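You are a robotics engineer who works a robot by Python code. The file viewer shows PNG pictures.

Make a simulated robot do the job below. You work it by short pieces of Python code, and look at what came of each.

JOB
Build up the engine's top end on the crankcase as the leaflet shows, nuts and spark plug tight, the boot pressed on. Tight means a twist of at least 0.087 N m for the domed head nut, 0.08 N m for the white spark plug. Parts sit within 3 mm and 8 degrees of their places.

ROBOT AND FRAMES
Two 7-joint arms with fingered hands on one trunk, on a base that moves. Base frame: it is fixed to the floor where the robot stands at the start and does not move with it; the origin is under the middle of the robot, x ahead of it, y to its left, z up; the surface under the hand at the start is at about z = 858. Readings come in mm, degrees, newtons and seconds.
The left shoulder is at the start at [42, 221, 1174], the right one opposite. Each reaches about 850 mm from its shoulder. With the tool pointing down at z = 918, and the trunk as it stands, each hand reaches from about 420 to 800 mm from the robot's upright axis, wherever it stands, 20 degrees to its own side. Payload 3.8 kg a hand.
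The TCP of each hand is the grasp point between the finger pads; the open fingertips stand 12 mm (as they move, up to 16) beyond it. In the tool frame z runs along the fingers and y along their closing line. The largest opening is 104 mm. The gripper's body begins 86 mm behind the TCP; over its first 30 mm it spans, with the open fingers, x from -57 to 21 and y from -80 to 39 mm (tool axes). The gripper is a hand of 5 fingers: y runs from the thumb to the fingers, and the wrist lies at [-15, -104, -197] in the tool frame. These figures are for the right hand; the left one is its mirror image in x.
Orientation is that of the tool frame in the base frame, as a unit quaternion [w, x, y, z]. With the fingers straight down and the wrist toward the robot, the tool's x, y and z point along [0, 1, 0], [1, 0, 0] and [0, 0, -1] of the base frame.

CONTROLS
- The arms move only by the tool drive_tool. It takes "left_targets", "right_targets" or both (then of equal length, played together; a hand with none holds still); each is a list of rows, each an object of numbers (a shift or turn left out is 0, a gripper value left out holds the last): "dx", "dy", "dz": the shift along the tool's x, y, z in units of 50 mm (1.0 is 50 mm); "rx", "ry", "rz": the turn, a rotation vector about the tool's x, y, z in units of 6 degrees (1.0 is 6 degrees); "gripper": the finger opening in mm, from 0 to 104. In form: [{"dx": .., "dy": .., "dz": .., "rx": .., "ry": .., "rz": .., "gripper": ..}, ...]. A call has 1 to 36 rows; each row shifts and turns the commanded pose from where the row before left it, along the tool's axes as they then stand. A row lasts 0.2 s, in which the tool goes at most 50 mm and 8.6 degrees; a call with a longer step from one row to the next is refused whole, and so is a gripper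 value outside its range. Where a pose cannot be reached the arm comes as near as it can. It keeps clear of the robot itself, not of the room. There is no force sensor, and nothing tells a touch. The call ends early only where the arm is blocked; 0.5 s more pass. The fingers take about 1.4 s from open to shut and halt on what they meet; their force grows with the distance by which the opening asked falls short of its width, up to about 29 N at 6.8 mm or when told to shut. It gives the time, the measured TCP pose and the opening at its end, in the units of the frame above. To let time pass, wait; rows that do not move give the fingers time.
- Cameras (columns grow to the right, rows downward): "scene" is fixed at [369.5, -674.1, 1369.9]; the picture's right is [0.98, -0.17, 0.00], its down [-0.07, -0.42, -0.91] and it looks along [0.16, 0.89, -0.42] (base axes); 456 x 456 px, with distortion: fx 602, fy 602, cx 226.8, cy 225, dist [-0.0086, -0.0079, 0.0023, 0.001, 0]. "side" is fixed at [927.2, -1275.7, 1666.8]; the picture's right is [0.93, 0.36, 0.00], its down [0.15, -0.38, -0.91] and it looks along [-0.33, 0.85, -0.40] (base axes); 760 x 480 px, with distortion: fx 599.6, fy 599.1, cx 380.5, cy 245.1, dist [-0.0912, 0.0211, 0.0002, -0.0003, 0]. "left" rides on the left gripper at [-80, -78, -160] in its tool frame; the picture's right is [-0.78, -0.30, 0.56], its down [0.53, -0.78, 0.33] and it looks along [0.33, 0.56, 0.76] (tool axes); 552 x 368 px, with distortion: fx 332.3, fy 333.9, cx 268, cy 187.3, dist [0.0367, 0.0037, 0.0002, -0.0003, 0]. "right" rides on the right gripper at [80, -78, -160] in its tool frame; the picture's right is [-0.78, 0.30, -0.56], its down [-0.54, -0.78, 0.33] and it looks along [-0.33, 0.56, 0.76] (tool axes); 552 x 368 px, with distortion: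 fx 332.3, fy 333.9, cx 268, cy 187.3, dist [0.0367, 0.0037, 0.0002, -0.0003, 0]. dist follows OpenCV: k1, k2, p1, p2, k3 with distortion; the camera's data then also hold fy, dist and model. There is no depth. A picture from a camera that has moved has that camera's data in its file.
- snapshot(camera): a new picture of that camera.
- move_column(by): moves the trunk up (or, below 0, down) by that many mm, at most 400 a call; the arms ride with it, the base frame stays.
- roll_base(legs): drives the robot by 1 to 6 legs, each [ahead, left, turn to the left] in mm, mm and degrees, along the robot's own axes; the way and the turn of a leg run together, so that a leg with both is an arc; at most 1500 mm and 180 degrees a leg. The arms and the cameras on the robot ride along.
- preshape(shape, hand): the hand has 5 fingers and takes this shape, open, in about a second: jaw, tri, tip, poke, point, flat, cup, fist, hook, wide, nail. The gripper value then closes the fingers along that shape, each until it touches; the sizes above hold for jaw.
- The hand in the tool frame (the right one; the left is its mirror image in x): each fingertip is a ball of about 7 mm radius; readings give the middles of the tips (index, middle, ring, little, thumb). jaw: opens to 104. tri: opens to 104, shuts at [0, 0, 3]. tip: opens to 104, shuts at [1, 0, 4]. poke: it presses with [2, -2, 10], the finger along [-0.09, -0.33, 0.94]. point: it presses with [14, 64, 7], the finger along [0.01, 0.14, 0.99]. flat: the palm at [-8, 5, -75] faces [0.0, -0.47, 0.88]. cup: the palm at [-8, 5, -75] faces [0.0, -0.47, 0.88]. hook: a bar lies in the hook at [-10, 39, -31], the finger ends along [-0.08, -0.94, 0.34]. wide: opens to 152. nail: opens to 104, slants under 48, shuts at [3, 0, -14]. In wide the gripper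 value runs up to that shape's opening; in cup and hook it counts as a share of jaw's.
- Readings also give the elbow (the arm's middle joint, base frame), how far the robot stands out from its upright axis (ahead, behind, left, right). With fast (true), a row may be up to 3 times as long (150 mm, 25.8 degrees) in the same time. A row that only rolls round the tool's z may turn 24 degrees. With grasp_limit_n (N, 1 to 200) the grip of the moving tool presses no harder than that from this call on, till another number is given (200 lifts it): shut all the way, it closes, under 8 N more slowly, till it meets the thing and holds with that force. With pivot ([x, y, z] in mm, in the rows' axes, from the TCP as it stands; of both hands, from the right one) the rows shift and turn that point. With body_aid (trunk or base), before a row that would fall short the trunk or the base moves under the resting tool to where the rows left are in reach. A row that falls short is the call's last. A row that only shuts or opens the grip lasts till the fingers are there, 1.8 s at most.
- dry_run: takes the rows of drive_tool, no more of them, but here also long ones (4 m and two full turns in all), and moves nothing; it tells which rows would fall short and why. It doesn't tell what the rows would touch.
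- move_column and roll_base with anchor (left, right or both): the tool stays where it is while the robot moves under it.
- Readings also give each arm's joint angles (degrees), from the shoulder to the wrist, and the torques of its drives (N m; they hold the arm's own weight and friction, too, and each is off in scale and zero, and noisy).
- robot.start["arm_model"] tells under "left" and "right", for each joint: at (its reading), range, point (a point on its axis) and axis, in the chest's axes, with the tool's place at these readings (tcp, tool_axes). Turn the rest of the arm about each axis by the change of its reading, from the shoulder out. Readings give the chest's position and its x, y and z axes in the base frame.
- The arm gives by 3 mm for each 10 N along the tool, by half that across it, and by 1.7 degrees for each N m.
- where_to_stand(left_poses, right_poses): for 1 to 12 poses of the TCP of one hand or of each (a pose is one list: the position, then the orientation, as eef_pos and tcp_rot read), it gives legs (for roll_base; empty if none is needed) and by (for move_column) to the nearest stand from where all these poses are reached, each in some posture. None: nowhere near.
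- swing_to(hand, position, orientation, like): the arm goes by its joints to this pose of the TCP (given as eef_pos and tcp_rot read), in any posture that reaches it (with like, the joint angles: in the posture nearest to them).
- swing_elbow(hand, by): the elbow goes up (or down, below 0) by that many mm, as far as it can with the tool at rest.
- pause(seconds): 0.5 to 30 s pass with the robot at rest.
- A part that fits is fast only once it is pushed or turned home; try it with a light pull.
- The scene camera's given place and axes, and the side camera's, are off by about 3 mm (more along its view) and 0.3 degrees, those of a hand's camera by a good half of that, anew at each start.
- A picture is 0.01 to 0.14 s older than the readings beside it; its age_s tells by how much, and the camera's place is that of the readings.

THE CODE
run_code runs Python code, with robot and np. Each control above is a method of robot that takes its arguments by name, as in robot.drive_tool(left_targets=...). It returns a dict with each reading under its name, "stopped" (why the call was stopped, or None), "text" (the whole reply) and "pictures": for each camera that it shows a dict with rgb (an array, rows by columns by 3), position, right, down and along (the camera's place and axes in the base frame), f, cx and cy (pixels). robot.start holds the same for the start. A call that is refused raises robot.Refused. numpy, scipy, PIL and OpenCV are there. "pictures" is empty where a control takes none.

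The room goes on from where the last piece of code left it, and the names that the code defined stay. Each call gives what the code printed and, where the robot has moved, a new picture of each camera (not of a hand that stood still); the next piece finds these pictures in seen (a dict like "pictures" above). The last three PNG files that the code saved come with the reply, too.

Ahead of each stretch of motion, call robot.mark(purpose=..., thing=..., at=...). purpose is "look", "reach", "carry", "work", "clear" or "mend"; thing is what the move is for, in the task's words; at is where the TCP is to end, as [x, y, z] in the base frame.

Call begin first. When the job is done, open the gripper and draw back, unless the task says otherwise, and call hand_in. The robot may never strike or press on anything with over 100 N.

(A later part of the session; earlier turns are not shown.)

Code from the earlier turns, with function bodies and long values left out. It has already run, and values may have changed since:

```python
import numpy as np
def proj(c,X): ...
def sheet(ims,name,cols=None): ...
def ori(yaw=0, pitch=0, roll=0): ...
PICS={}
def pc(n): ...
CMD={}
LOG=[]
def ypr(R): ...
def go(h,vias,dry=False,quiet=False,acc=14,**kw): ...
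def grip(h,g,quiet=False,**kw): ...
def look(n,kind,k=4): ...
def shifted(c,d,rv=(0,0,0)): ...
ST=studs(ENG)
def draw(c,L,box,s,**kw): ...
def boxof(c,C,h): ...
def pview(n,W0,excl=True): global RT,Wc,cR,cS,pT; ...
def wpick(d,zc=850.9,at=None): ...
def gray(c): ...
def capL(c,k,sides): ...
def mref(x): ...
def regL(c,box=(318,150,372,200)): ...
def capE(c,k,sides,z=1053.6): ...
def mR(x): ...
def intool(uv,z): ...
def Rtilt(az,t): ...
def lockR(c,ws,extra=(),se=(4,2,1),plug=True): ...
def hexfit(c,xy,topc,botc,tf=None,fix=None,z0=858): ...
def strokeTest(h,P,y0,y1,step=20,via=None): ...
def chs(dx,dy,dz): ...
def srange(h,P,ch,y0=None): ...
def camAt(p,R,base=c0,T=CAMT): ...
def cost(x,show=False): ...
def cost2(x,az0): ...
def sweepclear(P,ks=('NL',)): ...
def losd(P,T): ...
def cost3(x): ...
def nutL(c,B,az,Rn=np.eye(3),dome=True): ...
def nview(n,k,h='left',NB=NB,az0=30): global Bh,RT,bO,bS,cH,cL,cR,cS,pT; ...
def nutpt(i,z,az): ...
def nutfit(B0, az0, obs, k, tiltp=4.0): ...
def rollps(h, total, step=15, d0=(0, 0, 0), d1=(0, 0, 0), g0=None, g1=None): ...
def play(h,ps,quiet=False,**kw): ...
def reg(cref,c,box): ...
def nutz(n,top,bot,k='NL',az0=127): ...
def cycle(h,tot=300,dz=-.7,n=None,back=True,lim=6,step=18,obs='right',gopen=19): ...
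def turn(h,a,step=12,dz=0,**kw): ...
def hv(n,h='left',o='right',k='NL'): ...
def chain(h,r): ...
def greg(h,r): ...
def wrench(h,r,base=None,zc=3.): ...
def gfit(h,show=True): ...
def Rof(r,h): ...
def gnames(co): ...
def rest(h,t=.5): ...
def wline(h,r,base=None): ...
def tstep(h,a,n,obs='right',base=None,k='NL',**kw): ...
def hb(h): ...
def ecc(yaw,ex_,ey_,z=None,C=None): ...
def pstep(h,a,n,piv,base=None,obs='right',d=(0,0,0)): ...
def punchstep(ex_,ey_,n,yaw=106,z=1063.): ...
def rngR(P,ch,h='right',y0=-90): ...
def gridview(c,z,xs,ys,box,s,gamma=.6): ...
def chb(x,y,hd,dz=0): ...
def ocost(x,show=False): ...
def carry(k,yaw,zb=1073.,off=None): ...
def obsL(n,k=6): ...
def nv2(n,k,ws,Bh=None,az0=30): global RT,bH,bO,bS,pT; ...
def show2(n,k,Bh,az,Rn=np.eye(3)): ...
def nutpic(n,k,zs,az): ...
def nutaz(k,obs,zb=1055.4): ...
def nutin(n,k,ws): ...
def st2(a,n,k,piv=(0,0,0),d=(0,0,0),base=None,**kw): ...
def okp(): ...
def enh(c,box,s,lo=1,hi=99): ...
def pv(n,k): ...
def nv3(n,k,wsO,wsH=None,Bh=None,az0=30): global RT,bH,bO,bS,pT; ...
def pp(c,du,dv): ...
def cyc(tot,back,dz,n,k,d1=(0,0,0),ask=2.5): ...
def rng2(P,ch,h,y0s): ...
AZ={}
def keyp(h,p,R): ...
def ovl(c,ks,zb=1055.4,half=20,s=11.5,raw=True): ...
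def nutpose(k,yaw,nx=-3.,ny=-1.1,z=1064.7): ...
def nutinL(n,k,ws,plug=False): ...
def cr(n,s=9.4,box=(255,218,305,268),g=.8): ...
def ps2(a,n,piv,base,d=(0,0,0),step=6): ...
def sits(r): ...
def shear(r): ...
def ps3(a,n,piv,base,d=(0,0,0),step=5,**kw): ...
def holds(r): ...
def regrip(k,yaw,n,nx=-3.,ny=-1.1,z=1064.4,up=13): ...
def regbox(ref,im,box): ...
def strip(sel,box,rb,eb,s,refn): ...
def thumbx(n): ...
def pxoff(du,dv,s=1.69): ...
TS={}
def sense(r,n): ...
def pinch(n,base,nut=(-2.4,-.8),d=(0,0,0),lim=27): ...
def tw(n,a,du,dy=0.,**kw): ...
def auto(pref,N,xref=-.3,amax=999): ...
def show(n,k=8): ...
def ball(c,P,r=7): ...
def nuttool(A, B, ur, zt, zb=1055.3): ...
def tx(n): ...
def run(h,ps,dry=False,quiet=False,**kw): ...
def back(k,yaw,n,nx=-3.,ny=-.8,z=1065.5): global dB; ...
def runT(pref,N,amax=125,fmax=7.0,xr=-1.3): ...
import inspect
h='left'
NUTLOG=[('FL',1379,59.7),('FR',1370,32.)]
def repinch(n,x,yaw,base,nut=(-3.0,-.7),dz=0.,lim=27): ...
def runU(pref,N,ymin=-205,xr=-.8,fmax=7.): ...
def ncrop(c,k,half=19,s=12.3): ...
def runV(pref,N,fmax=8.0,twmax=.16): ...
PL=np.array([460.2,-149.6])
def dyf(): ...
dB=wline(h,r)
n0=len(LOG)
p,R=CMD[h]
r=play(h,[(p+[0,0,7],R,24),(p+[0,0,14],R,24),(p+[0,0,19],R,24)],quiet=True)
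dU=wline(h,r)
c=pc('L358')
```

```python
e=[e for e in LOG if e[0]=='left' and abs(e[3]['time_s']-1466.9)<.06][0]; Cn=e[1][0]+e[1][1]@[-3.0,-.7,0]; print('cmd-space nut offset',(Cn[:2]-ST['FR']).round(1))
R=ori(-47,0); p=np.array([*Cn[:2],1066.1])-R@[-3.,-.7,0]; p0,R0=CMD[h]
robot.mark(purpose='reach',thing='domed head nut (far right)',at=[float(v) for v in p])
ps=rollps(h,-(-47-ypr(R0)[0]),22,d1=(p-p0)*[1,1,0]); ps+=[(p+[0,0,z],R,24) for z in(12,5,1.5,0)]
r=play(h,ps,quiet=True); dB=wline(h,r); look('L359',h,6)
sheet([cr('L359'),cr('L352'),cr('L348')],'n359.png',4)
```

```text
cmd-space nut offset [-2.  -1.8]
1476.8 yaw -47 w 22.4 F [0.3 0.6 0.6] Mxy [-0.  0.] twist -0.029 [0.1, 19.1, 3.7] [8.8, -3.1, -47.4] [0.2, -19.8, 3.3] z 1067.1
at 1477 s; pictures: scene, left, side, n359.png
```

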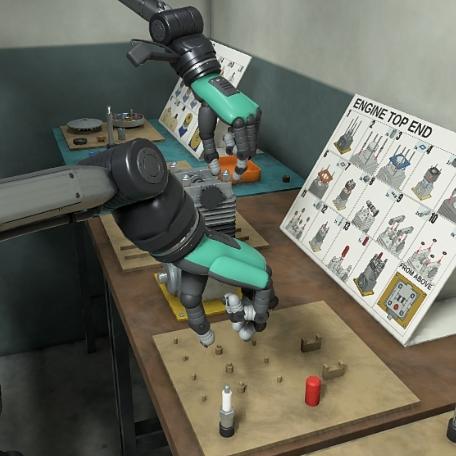

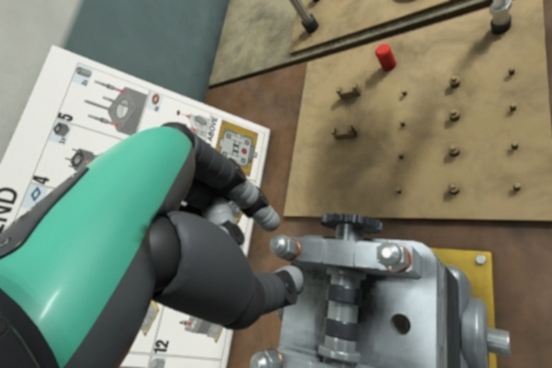

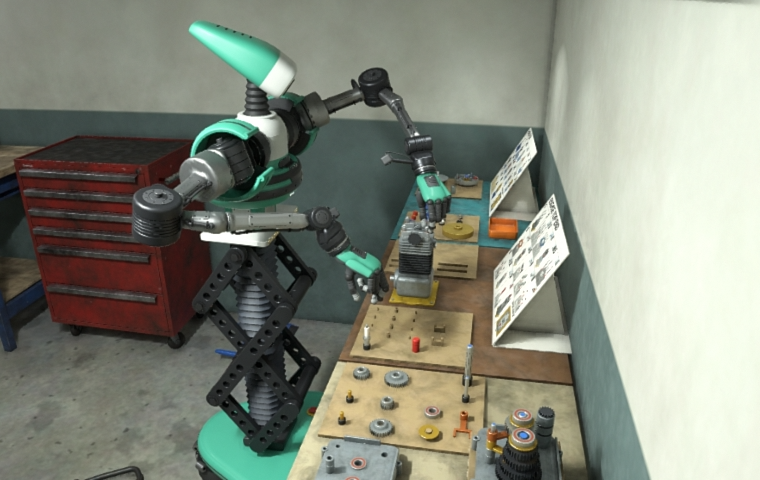

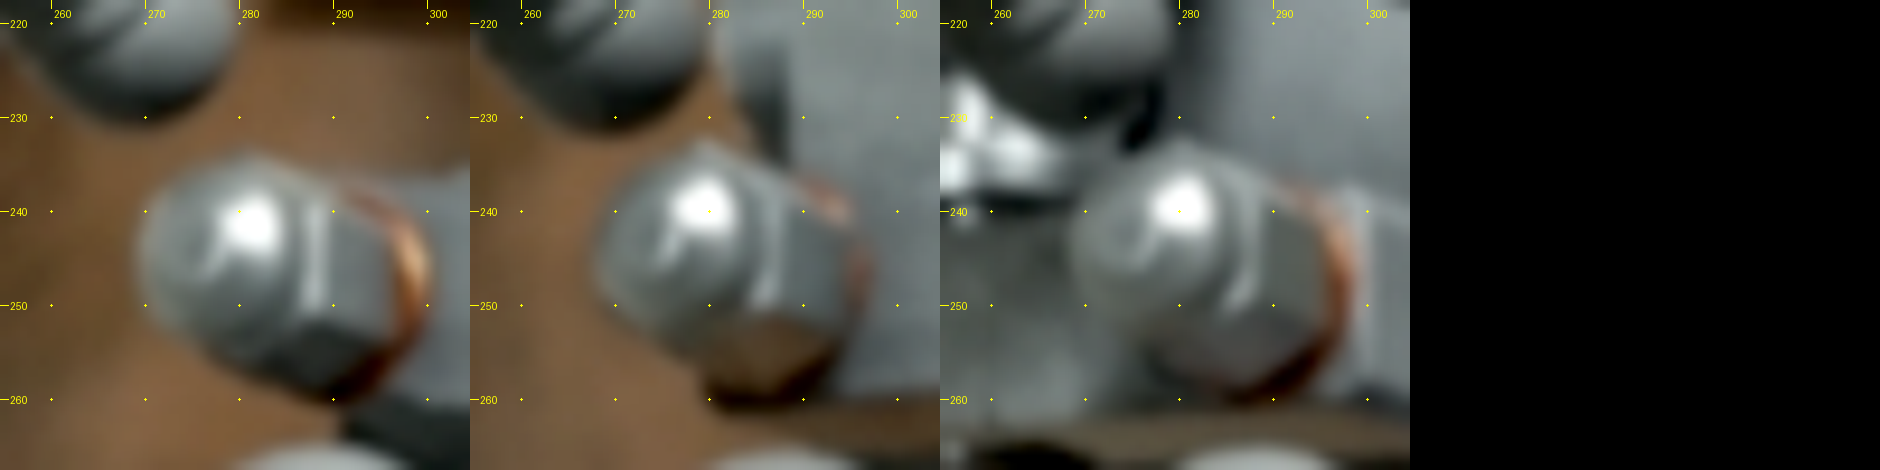

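```python
x=nuttool((289.3,238),(289,251.3),300.3,1066.6)
robot.mark(purpose='work',thing='domed head nut (far right): tighten',at=[float(v) for v in CMD[h][0]])
ok=pinch('L360',None,nut=(-2.6,-.7),d=(x[0]+3.1,x[1]+.7,.4),lim=27)
if ok and TS['t'][0][1]>8.3:
    for j,(a,du) in enumerate([(8,1.3),(5,1.1),(4,.9),(3,.6)]):
        if not TS['ok'] or TS['xt']<-3.8 or TS['F'][0]<-6.2 or TS['t'][0][1]<7.6: break
        tw('L360'+'abcd'[j],a,du,dyf())
show('360')
```

```text
nut [-3.8 -1. ] lag -25.1 res [ 0.3  0.6  0.2 -0.6 -0.4]
L360 t1478.5 yaw -47 u 0.0 | xt -0.7 F [-0.3 -0.2 -0.7] tw 0.001 w 4.5 i [-1.4, 11.5, 4.0] th [-1.0, -9.2, 3.0]
L360a t1479.5 yaw -55 u 1.3 | xt -2.2 F [-2.6 -0.  -0.9] tw 0.050 w 4.5 i [-1.4, 11.5, 4.0] th [-1.9, -9.2, 2.7]
L360b t1480.4 yaw -60 u 2.4 | xt -2.8 F [-4.5  0.5 -1.2] tw 0.061 w 4.4 i [-1.4, 11.5, 4.0] th [-1.9, -9.2, 2.7]
L360c t1481.2 yaw -64 u 3.3 | xt -3.1 F [-6.8 -1.4 -0. ] tw 0.064 w 4.5 i [-1.4, 11.5, 4.0] th [-3.4, -9.0, 3.1]
at 1481 s; pictures: scene, left, side, n360.png
```

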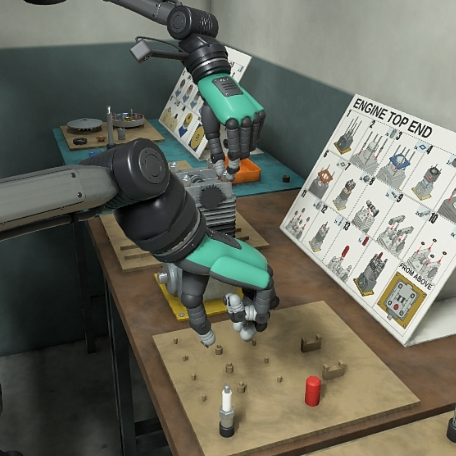

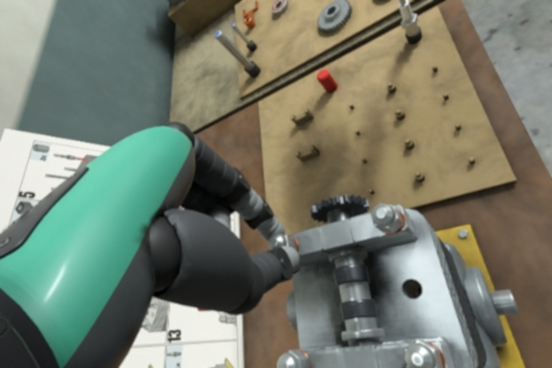

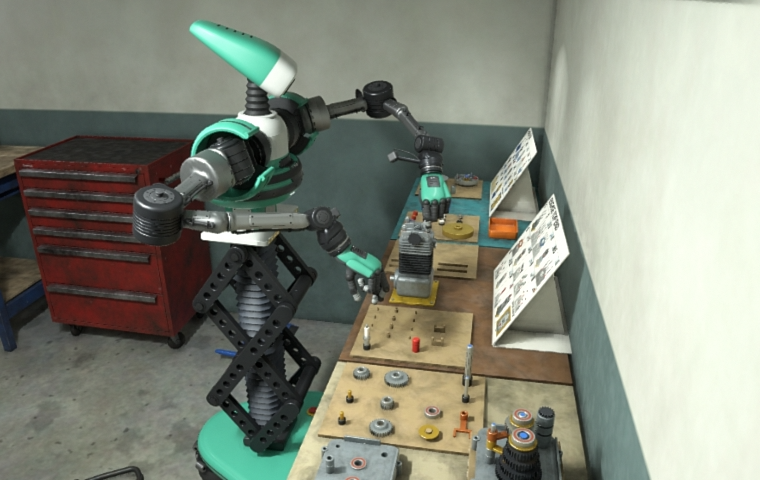

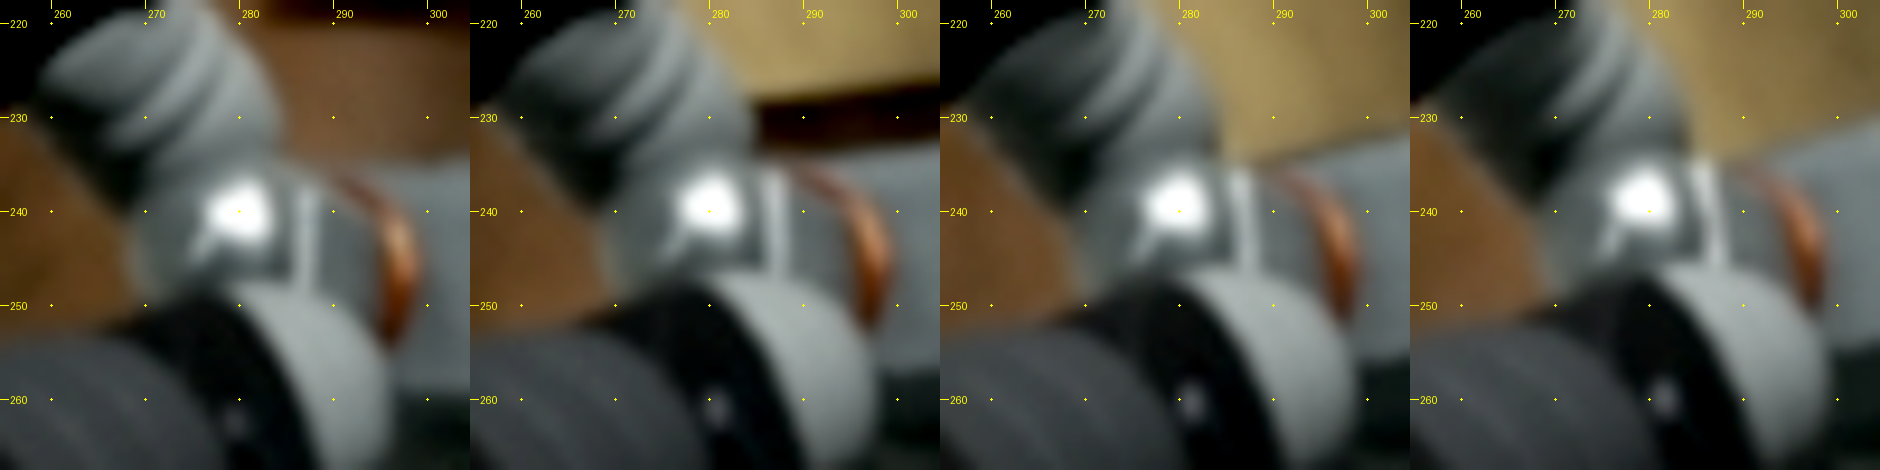

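```python
tw('L361a',0.5,.6,dyf())
n0=len(LOG)
if TS['ok']:
    r=grip(h,24,quiet=True); dU=wline(h,r); c=look('L361',h,6)
    for e in LOG[n0-4:n0]:
        if e[0]==h: wline(h,e[3],dU)
    sheet([cr('L361a'),cr('L361'),cr('L354b')],'n361.png',4)
```

```text
L361a t1482.0 yaw -65 u 3.9 | xt -2.8 F [-6.7 -1.3 -0.5] tw 0.064 w 4.5 i [-1.4, 11.5, 4.0] th [-2.6, -9.3, 2.3]
1483.6 yaw -64 w 25.0 F [-0.1  0.1  0.1] Mxy [-0. -0.] twist 0.026 [-0.4, 19.1, 4.4] [8.3, -3.1, -50.8] [0.5, -20.3, 2.8] z 1066.1
1479.5 yaw -55 w 4.5 F [-2.5 -0.  -1.1] Mxy [-0.   -0.01] twist 0.024 [-1.4, 11.5, 4.0] [8.3, -2.4, -59.0] [-1.9, -9.2, 2.7] z 1066.6
1480.4 yaw -60 w 4.4 F [-4.4  0.5 -1.3] Mxy [-0.   -0.01] twist 0.036 [-1.4, 11.5, 4.0] [8.3, -2.4, -59.0] [-1.9, -9.2, 2.7] z 1066.6
1481.2 yaw -63 w 4.5 F [-6.7 -1.5 -0.1] Mxy [-0.   -0.01] twist 0.038 [-1.4, 11.5, 4.0] [8.3, -2.4, -59.0] [-3.4, -9.0, 3.1] z 1066.5
1482.0 yaw -64 w 4.5 F [-6.6 -1.4 -0.6] Mxy [ 0.   -0.01] twist 0.038 [-1.4, 11.5, 4.0] [8.3, -2.4, -59.0] [-2.6, -9.3, 2.3] z 1066.4
at 1484 s; pictures: scene, left, side, n361.png
```

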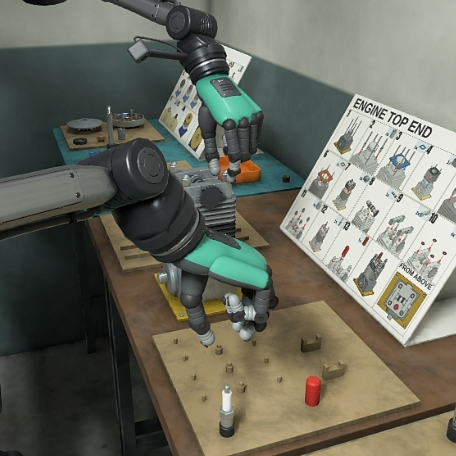

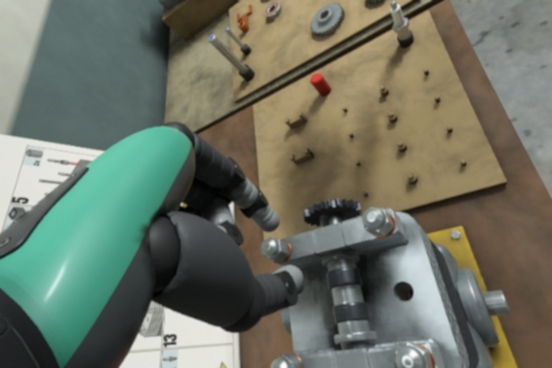

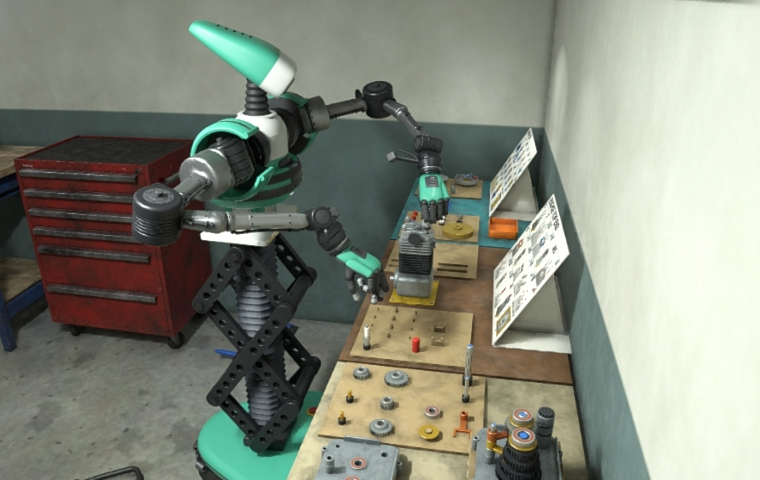

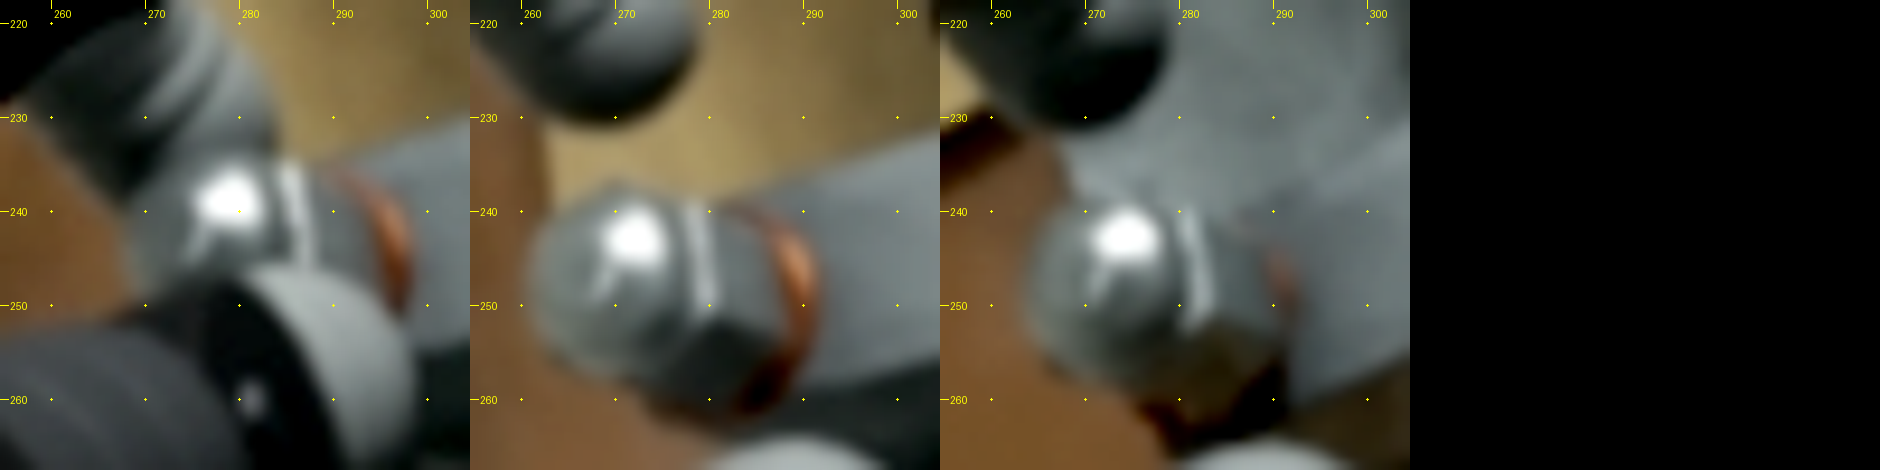

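```python
x=nuttool((279.0,239),(281,251.5),292.0,1066.3); fn=-64.5+x[2]+30; print('flat normal',fn)
e=[e for e in LOG if e[0]=='left' and abs(e[3]['time_s']-1466.9)<.06][0]; Cn=e[1][0]+e[1][1]@[-3.0,-.7,0]
R=ori(round(fn)-60+2,0); p=np.array([*Cn[:2],1066.1])-R@[-3.3,-.7,0]
robot.mark(purpose='work',thing='domed head nut (far right): tighten',at=[float(v) for v in p])
r=go(h,[dict(p=p,R=R,g=24,v=7)],quiet=True); dB=wline(h,r); look('L362',h,6)
sheet([cr('L362'),cr('L354'),cr('L345')],'n362.png',4)
```

```text
nut [1.9 0.1] lag -11.4 res [ 0.5  0.6  0.3 -0.5 -0.8]
flat normal -45.94111245973744
1485.2 yaw -104 w 25.2 F [-0.2 -0.1 -0.2] Mxy [-0. -0.] twist -0.025 [-0.4, 19.1, 4.4] [8.2, -2.7, -48.0] [0.5, -20.3, 2.8] z 1067.1
at 1485 s; pictures: scene, left, side, n362.png
```

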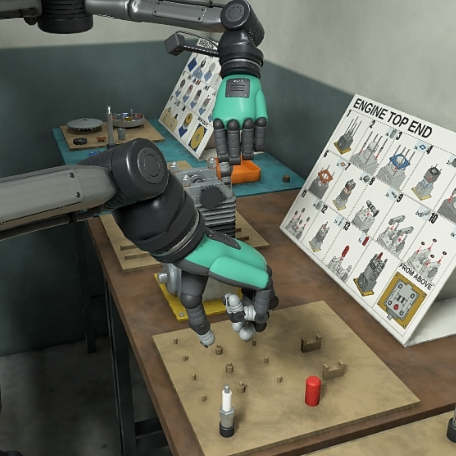

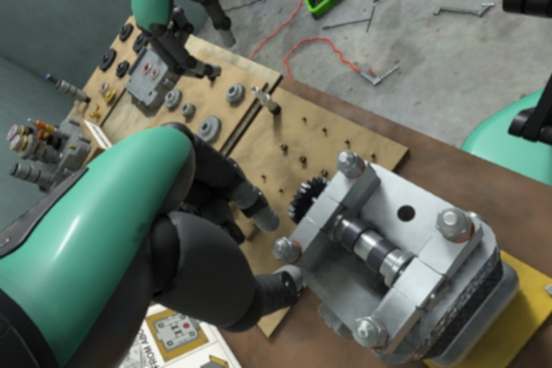

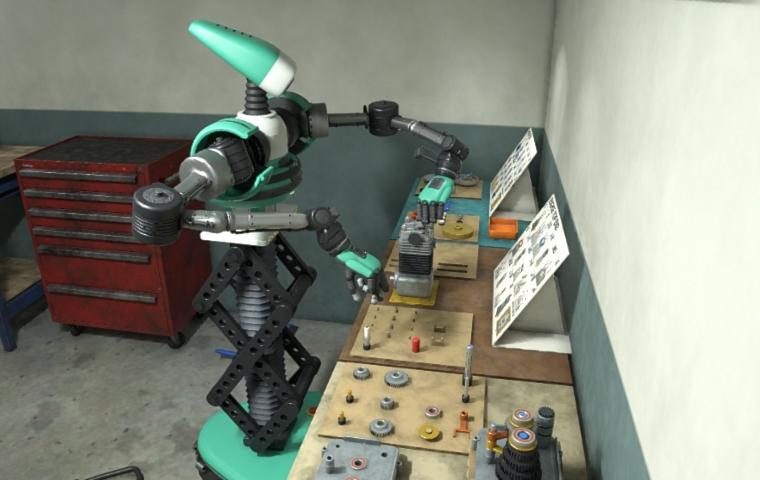

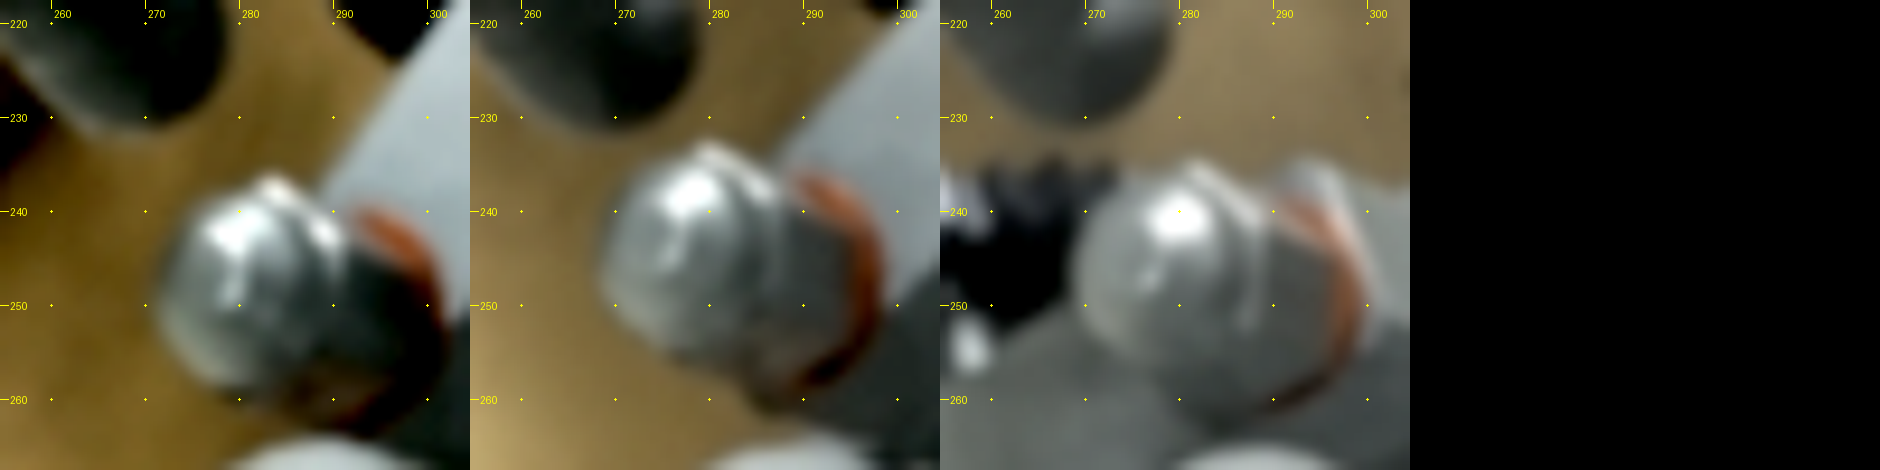

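```python
x=nuttool((291.3,242),(290,255.3),302,1066.8)
ok=pinch('L363',None,nut=(-2.8,-.7),d=(x[0]+3.4,x[1]+.7,.6),lim=27)
if ok and TS['t'][0][1]>8.3:
    for j,(a,du) in enumerate([(9,1.3),(6,1.1),(4,1.0),(3,.8)]):
        if not TS['ok'] or TS['xt']<-3.8 or TS['F'][0]<-6.2 or TS['t'][0][1]<7.6: break
        tw('L363'+'abcd'[j],a,du,dyf())
show('363')
```

```text
nut [-4. -3.] lag -30.4 res [ 0.3  0.5  0.2 -0.5 -0.5]
L363 t1486.9 yaw -104 u 0.0 | xt 0.4 F [-0.2 -0.1 -0.8] tw 0.025 w 7.4 i [-1.3, 11.2, 4.1] th [0.0, -9.4, 1.9]
L363a t1487.7 yaw -113 u 1.3 | xt -1.1 F [-3.9 -0.1 -1.3] tw 0.109 w 7.2 i [-1.3, 11.2, 4.1] th [-0.9, -9.7, 2.0]
L363b t1488.5 yaw -119 u 2.4 | xt -2.2 F [-5.7  0.6 -2. ] tw 0.123 w 7.3 i [-1.3, 11.2, 4.1] th [-2.4, -9.2, 1.3]
L363c t1489.3 yaw -123 u 3.4 | xt -3.0 F [-8.4 -0.5 -2.7] tw 0.217 w 7.3 i [-1.3, 11.2, 4.1] th [-2.4, -9.2, 1.3]
at 1489 s; pictures: scene, left, side, n363.png
```

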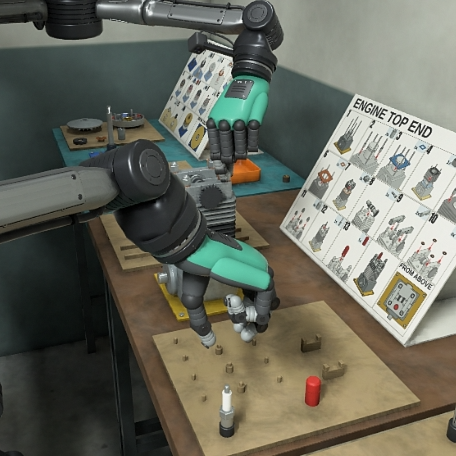

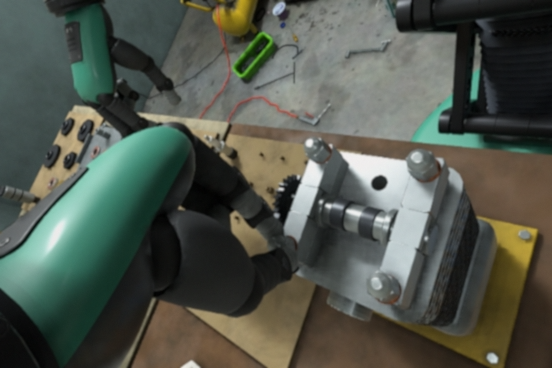

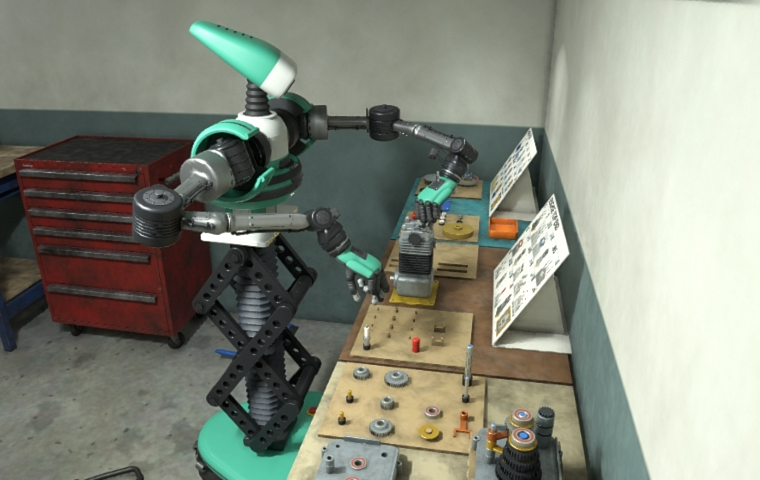

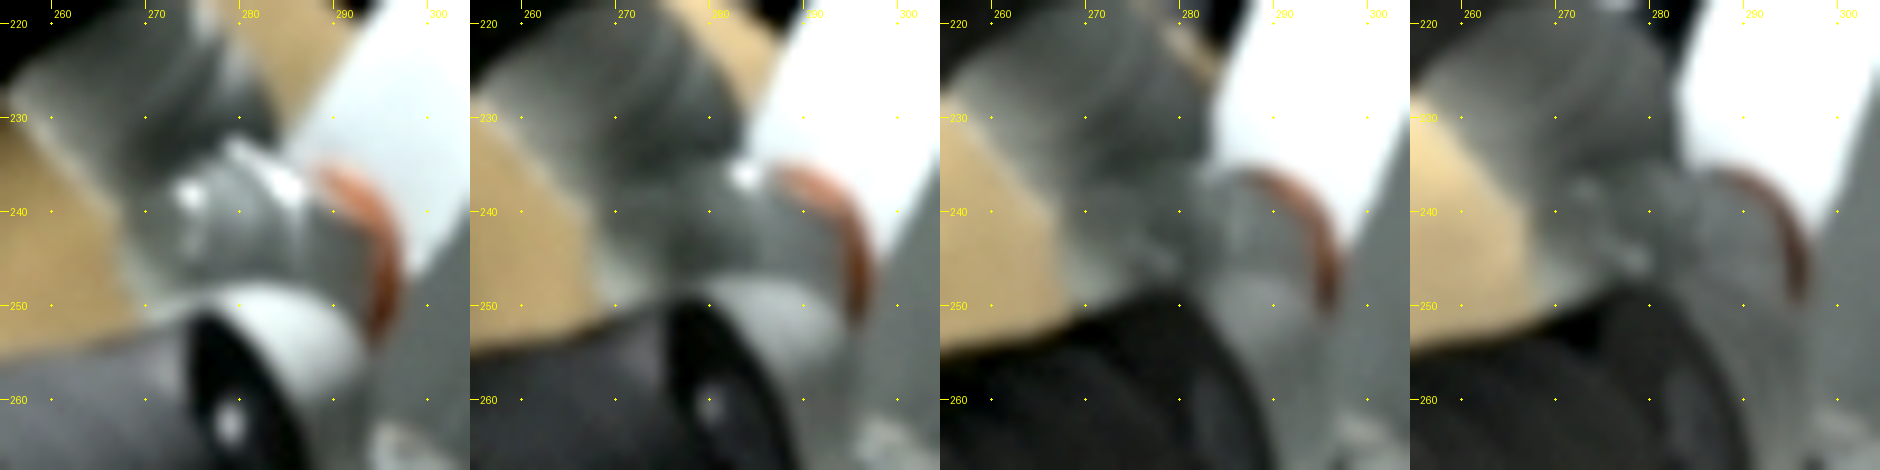

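```python
robot.mark(purpose='clear',thing='domed head nut (far right)',at=[float(v) for v in CMD[h][0]])
n0=len(LOG)
r=grip(h,24,quiet=True); dU=wline(h,r); c=look('L364',h,8)
for e in LOG[n0-3:n0]:
    if e[0]==h: wline(h,e[3],(dU+dB)/2)
sheet([cr('L364'),draw(c,[],tuple(boxof(c,np.array([*ST['PH'],1026.3]),19)),12.3)],'n364.png',4)
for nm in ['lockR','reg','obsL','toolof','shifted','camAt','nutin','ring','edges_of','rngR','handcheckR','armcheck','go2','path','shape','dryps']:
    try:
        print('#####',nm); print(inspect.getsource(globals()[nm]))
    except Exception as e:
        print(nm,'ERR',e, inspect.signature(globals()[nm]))
```

```text
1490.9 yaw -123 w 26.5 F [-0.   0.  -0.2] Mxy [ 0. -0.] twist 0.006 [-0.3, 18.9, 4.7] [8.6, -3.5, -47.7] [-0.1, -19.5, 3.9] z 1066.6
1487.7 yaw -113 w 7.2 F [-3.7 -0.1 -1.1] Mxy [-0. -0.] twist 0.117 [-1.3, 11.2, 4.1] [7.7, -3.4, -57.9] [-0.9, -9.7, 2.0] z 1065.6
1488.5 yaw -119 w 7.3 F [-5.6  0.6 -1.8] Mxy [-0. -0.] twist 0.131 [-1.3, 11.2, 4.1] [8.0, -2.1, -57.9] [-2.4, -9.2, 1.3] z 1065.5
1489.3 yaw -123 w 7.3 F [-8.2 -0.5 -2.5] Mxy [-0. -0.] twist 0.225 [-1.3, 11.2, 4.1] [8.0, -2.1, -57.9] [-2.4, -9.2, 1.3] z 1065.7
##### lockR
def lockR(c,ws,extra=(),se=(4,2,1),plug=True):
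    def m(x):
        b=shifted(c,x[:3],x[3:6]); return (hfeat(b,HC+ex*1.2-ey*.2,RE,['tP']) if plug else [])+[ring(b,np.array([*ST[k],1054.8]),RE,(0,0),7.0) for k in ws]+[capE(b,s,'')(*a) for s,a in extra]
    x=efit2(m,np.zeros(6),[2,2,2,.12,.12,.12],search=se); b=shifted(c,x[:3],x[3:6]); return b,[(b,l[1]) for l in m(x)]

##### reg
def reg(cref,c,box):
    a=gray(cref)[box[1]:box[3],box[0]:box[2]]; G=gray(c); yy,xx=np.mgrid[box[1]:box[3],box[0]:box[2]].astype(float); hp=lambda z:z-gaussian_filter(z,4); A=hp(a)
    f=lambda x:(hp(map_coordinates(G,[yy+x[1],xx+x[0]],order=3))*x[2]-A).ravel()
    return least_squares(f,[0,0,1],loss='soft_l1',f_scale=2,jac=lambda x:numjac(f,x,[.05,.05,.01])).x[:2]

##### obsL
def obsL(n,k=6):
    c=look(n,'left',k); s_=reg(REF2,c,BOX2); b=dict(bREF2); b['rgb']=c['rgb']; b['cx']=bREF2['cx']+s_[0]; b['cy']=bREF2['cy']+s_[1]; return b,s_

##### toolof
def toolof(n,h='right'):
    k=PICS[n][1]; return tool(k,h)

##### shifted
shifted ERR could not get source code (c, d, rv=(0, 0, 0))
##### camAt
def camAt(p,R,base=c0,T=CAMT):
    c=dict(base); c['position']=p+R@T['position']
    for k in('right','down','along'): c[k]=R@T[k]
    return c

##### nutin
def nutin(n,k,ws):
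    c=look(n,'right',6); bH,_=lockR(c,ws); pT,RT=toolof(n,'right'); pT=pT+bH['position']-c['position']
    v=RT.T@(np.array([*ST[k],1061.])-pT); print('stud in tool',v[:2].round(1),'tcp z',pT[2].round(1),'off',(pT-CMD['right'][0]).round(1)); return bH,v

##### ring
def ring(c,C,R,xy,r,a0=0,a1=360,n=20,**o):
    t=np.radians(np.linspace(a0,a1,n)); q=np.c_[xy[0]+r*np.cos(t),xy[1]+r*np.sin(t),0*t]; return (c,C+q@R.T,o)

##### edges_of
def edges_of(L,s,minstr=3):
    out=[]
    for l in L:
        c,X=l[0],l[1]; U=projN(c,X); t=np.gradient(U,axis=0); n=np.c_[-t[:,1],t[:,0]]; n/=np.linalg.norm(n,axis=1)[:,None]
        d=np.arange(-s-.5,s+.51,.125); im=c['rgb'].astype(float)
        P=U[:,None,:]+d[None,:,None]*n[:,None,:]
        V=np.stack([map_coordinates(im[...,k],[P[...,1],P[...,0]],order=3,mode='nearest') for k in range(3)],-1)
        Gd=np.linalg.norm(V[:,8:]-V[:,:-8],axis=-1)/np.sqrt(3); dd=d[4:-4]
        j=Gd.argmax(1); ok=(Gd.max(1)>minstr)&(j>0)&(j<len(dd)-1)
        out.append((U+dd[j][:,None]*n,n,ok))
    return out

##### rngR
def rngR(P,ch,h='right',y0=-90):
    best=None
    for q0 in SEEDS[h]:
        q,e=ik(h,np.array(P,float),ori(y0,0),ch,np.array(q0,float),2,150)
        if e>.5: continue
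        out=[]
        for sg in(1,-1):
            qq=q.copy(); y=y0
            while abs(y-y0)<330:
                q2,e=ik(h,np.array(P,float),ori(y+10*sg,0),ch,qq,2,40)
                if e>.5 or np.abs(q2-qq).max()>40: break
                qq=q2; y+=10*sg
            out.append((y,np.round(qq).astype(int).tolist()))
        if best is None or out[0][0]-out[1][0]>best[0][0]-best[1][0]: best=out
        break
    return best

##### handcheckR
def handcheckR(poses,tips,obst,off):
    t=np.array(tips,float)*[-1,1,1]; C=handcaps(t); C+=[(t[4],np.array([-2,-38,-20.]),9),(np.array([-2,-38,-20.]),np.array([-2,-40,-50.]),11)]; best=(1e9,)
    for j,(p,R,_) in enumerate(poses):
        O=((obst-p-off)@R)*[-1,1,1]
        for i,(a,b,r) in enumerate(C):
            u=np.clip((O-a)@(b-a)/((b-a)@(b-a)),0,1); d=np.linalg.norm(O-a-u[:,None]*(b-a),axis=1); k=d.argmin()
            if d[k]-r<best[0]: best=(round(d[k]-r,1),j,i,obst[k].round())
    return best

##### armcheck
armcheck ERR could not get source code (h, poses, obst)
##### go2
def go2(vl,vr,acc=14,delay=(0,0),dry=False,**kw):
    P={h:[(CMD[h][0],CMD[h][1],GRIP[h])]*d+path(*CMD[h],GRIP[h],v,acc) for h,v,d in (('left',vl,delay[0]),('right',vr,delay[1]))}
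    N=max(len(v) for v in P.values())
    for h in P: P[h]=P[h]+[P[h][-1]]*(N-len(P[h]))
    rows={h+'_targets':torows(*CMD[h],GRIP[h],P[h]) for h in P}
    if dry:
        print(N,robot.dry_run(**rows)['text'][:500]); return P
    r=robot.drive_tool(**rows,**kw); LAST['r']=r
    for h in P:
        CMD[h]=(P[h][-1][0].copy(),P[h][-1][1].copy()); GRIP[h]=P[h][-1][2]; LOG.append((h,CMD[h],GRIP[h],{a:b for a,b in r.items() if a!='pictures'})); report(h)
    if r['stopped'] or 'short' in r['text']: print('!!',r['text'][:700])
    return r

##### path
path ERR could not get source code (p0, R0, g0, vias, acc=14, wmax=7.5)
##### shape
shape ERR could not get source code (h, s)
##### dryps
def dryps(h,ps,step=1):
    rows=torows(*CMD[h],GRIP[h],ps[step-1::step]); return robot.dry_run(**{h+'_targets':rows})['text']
at 1491 s; pictures: scene, left, side, n364.png
```

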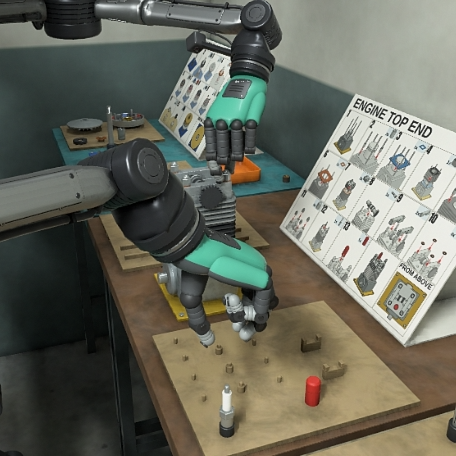

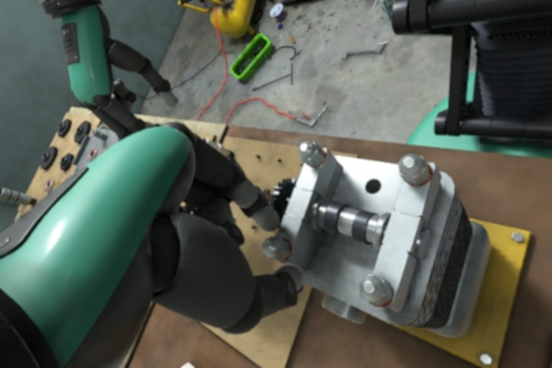

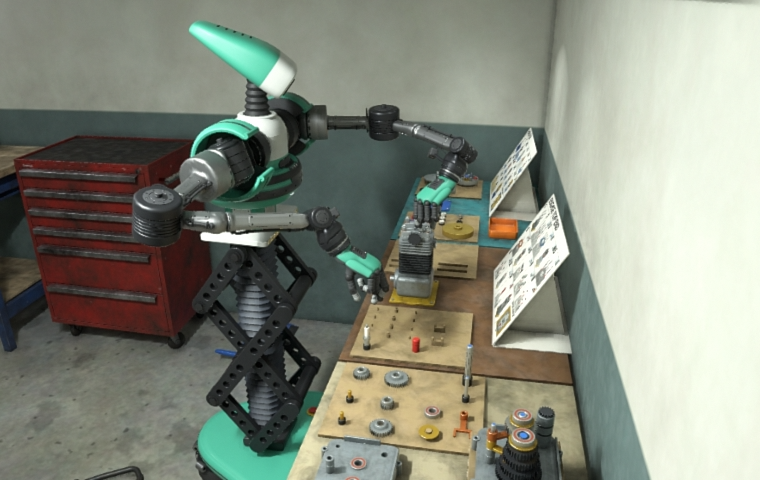

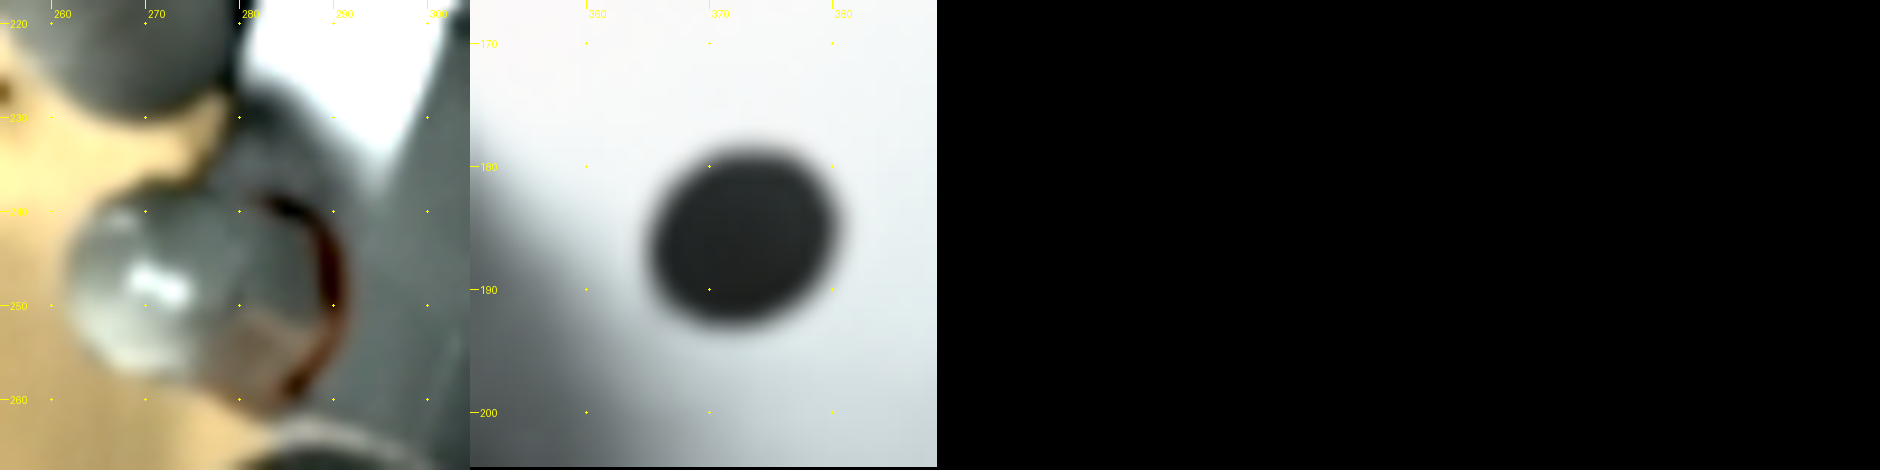

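```python
cS=shifted(pc('S351'),[-.15,-1.48,.63]); cR=pc('R351')
for z in (858,868,870,880,885,890,895,900,910,915,920,925,926): print(z,np.round(proj(cS,np.array([*PL,z])),1),np.round(proj(cR,np.array([*PL,z])),1))
print('mm/px scene',np.linalg.norm(cS['position']-[*PL,895])/602,' right',np.linalg.norm(cR['position']-[*PL,895])/333)
c=pc('L327'); 
ims=[draw(c,[],(200,70,370,160),6),]
c=pc('L328'); ims.append(draw(c,[],(190,0,405,170),4.2))
sheet(ims,'n365.png',2)
print([k for k in PICS if 'eaf' in k.lower()][:10], list(PICS)[:30])
```

```text
858 [226.3 431.6] [178.9 280.3]
868 [226.3 425. ] [182.9 278.8]
870 [226.3 423.6] [183.7 278.4]
880 [226.3 416.9] [188.  276.8]
885 [226.3 413.6] [190.2 276. ]
890 [226.3 410.2] [192.5 275.1]
895 [226.3 406.8] [194.9 274.2]
900 [226.3 403.3] [197.3 273.3]
910 [226.4 396.4] [202.3 271.4]
915 [226.4 392.9] [205.  270.4]
920 [226.4 389.3] [207.7 269.4]
925 [226.4 385.8] [210.5 268.4]
926 [226.4 385.1] [211.  268.2]
mm/px scene 1.189832355755403  right 0.8596848955273195
[] ['S0', 'D0', 'L0', 'R0', 'L1', 'S1', 'L2', 'S2', 'D2', 'L3', 'S3', 'R3', 'L4', 'S4', 'L5', 'S5', 'L6', 'S6', 'L7', 'S7', 'L8', 'S8', 'S9', 'L9', 'L10', 'S10', 'L11', 'S11', 'L12', 'S12']
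at 1491 s; pictures: none, as the robot has not moved
```

```python
def rg(c,P,z,r,n=28): 
    t=np.linspace(0,2*np.pi,n); return (c,np.c_[P[0]+r*np.cos(t),P[1]+r*np.sin(t),np.full(n,z)])
def hx(c,P,z,r,az):
    a=np.radians(az+60*np.arange(7)); return (c,np.c_[P[0]+r*np.cos(a),P[1]+r*np.sin(a),np.full(7,z)])
def plugL(c,P,dz=0,az=15,D=None):
    D=D or PD
    return [rg(c,P,D['top']+dz,D['rt']),rg(c,P,D['ins']+dz,D['ri']),rg(c,P,D['hext']+dz,D['ri']),hx(c,P,D['hext']+dz,D['rh'],az),hx(c,P,D['hexb']+dz,D['rh'],az),rg(c,P,D['seat']+dz,D['rb'])]
PD=dict(top=925.5,rt=2.9,ins=916.5,ri=5.5,hext=890.8,rh=9.2,hexb=883,rb=7.2,seat=870)
A=draw(cS,plugL(cS,PL,az=14)+[rg(cS,PL,858,8.8),rg(cS,PL,870,8.8)],tuple(boxof(cS,np.array([*PL,893.]),30)),14,gamma=.9)
bR=shifted(cR,[0,0,0]); B=draw(bR,plugL(bR,PL,az=14)+[rg(bR,PL,858,8.8),rg(bR,PL,870,8.8)],tuple(boxof(bR,np.array([*PL,893.]),30)),14,gamma=.9)
sheet([A,B],'n365.png',2)
c=pc('L327'); a=draw(c,[],(200,60,370,160),5.5)
c=pc('L328'); b=draw(c,[],(215,0,405,160),4.5)
sheet([a,b],'n365b.png',2)
```

```text
at 1491 s; pictures: n365.png, n365b.png
```

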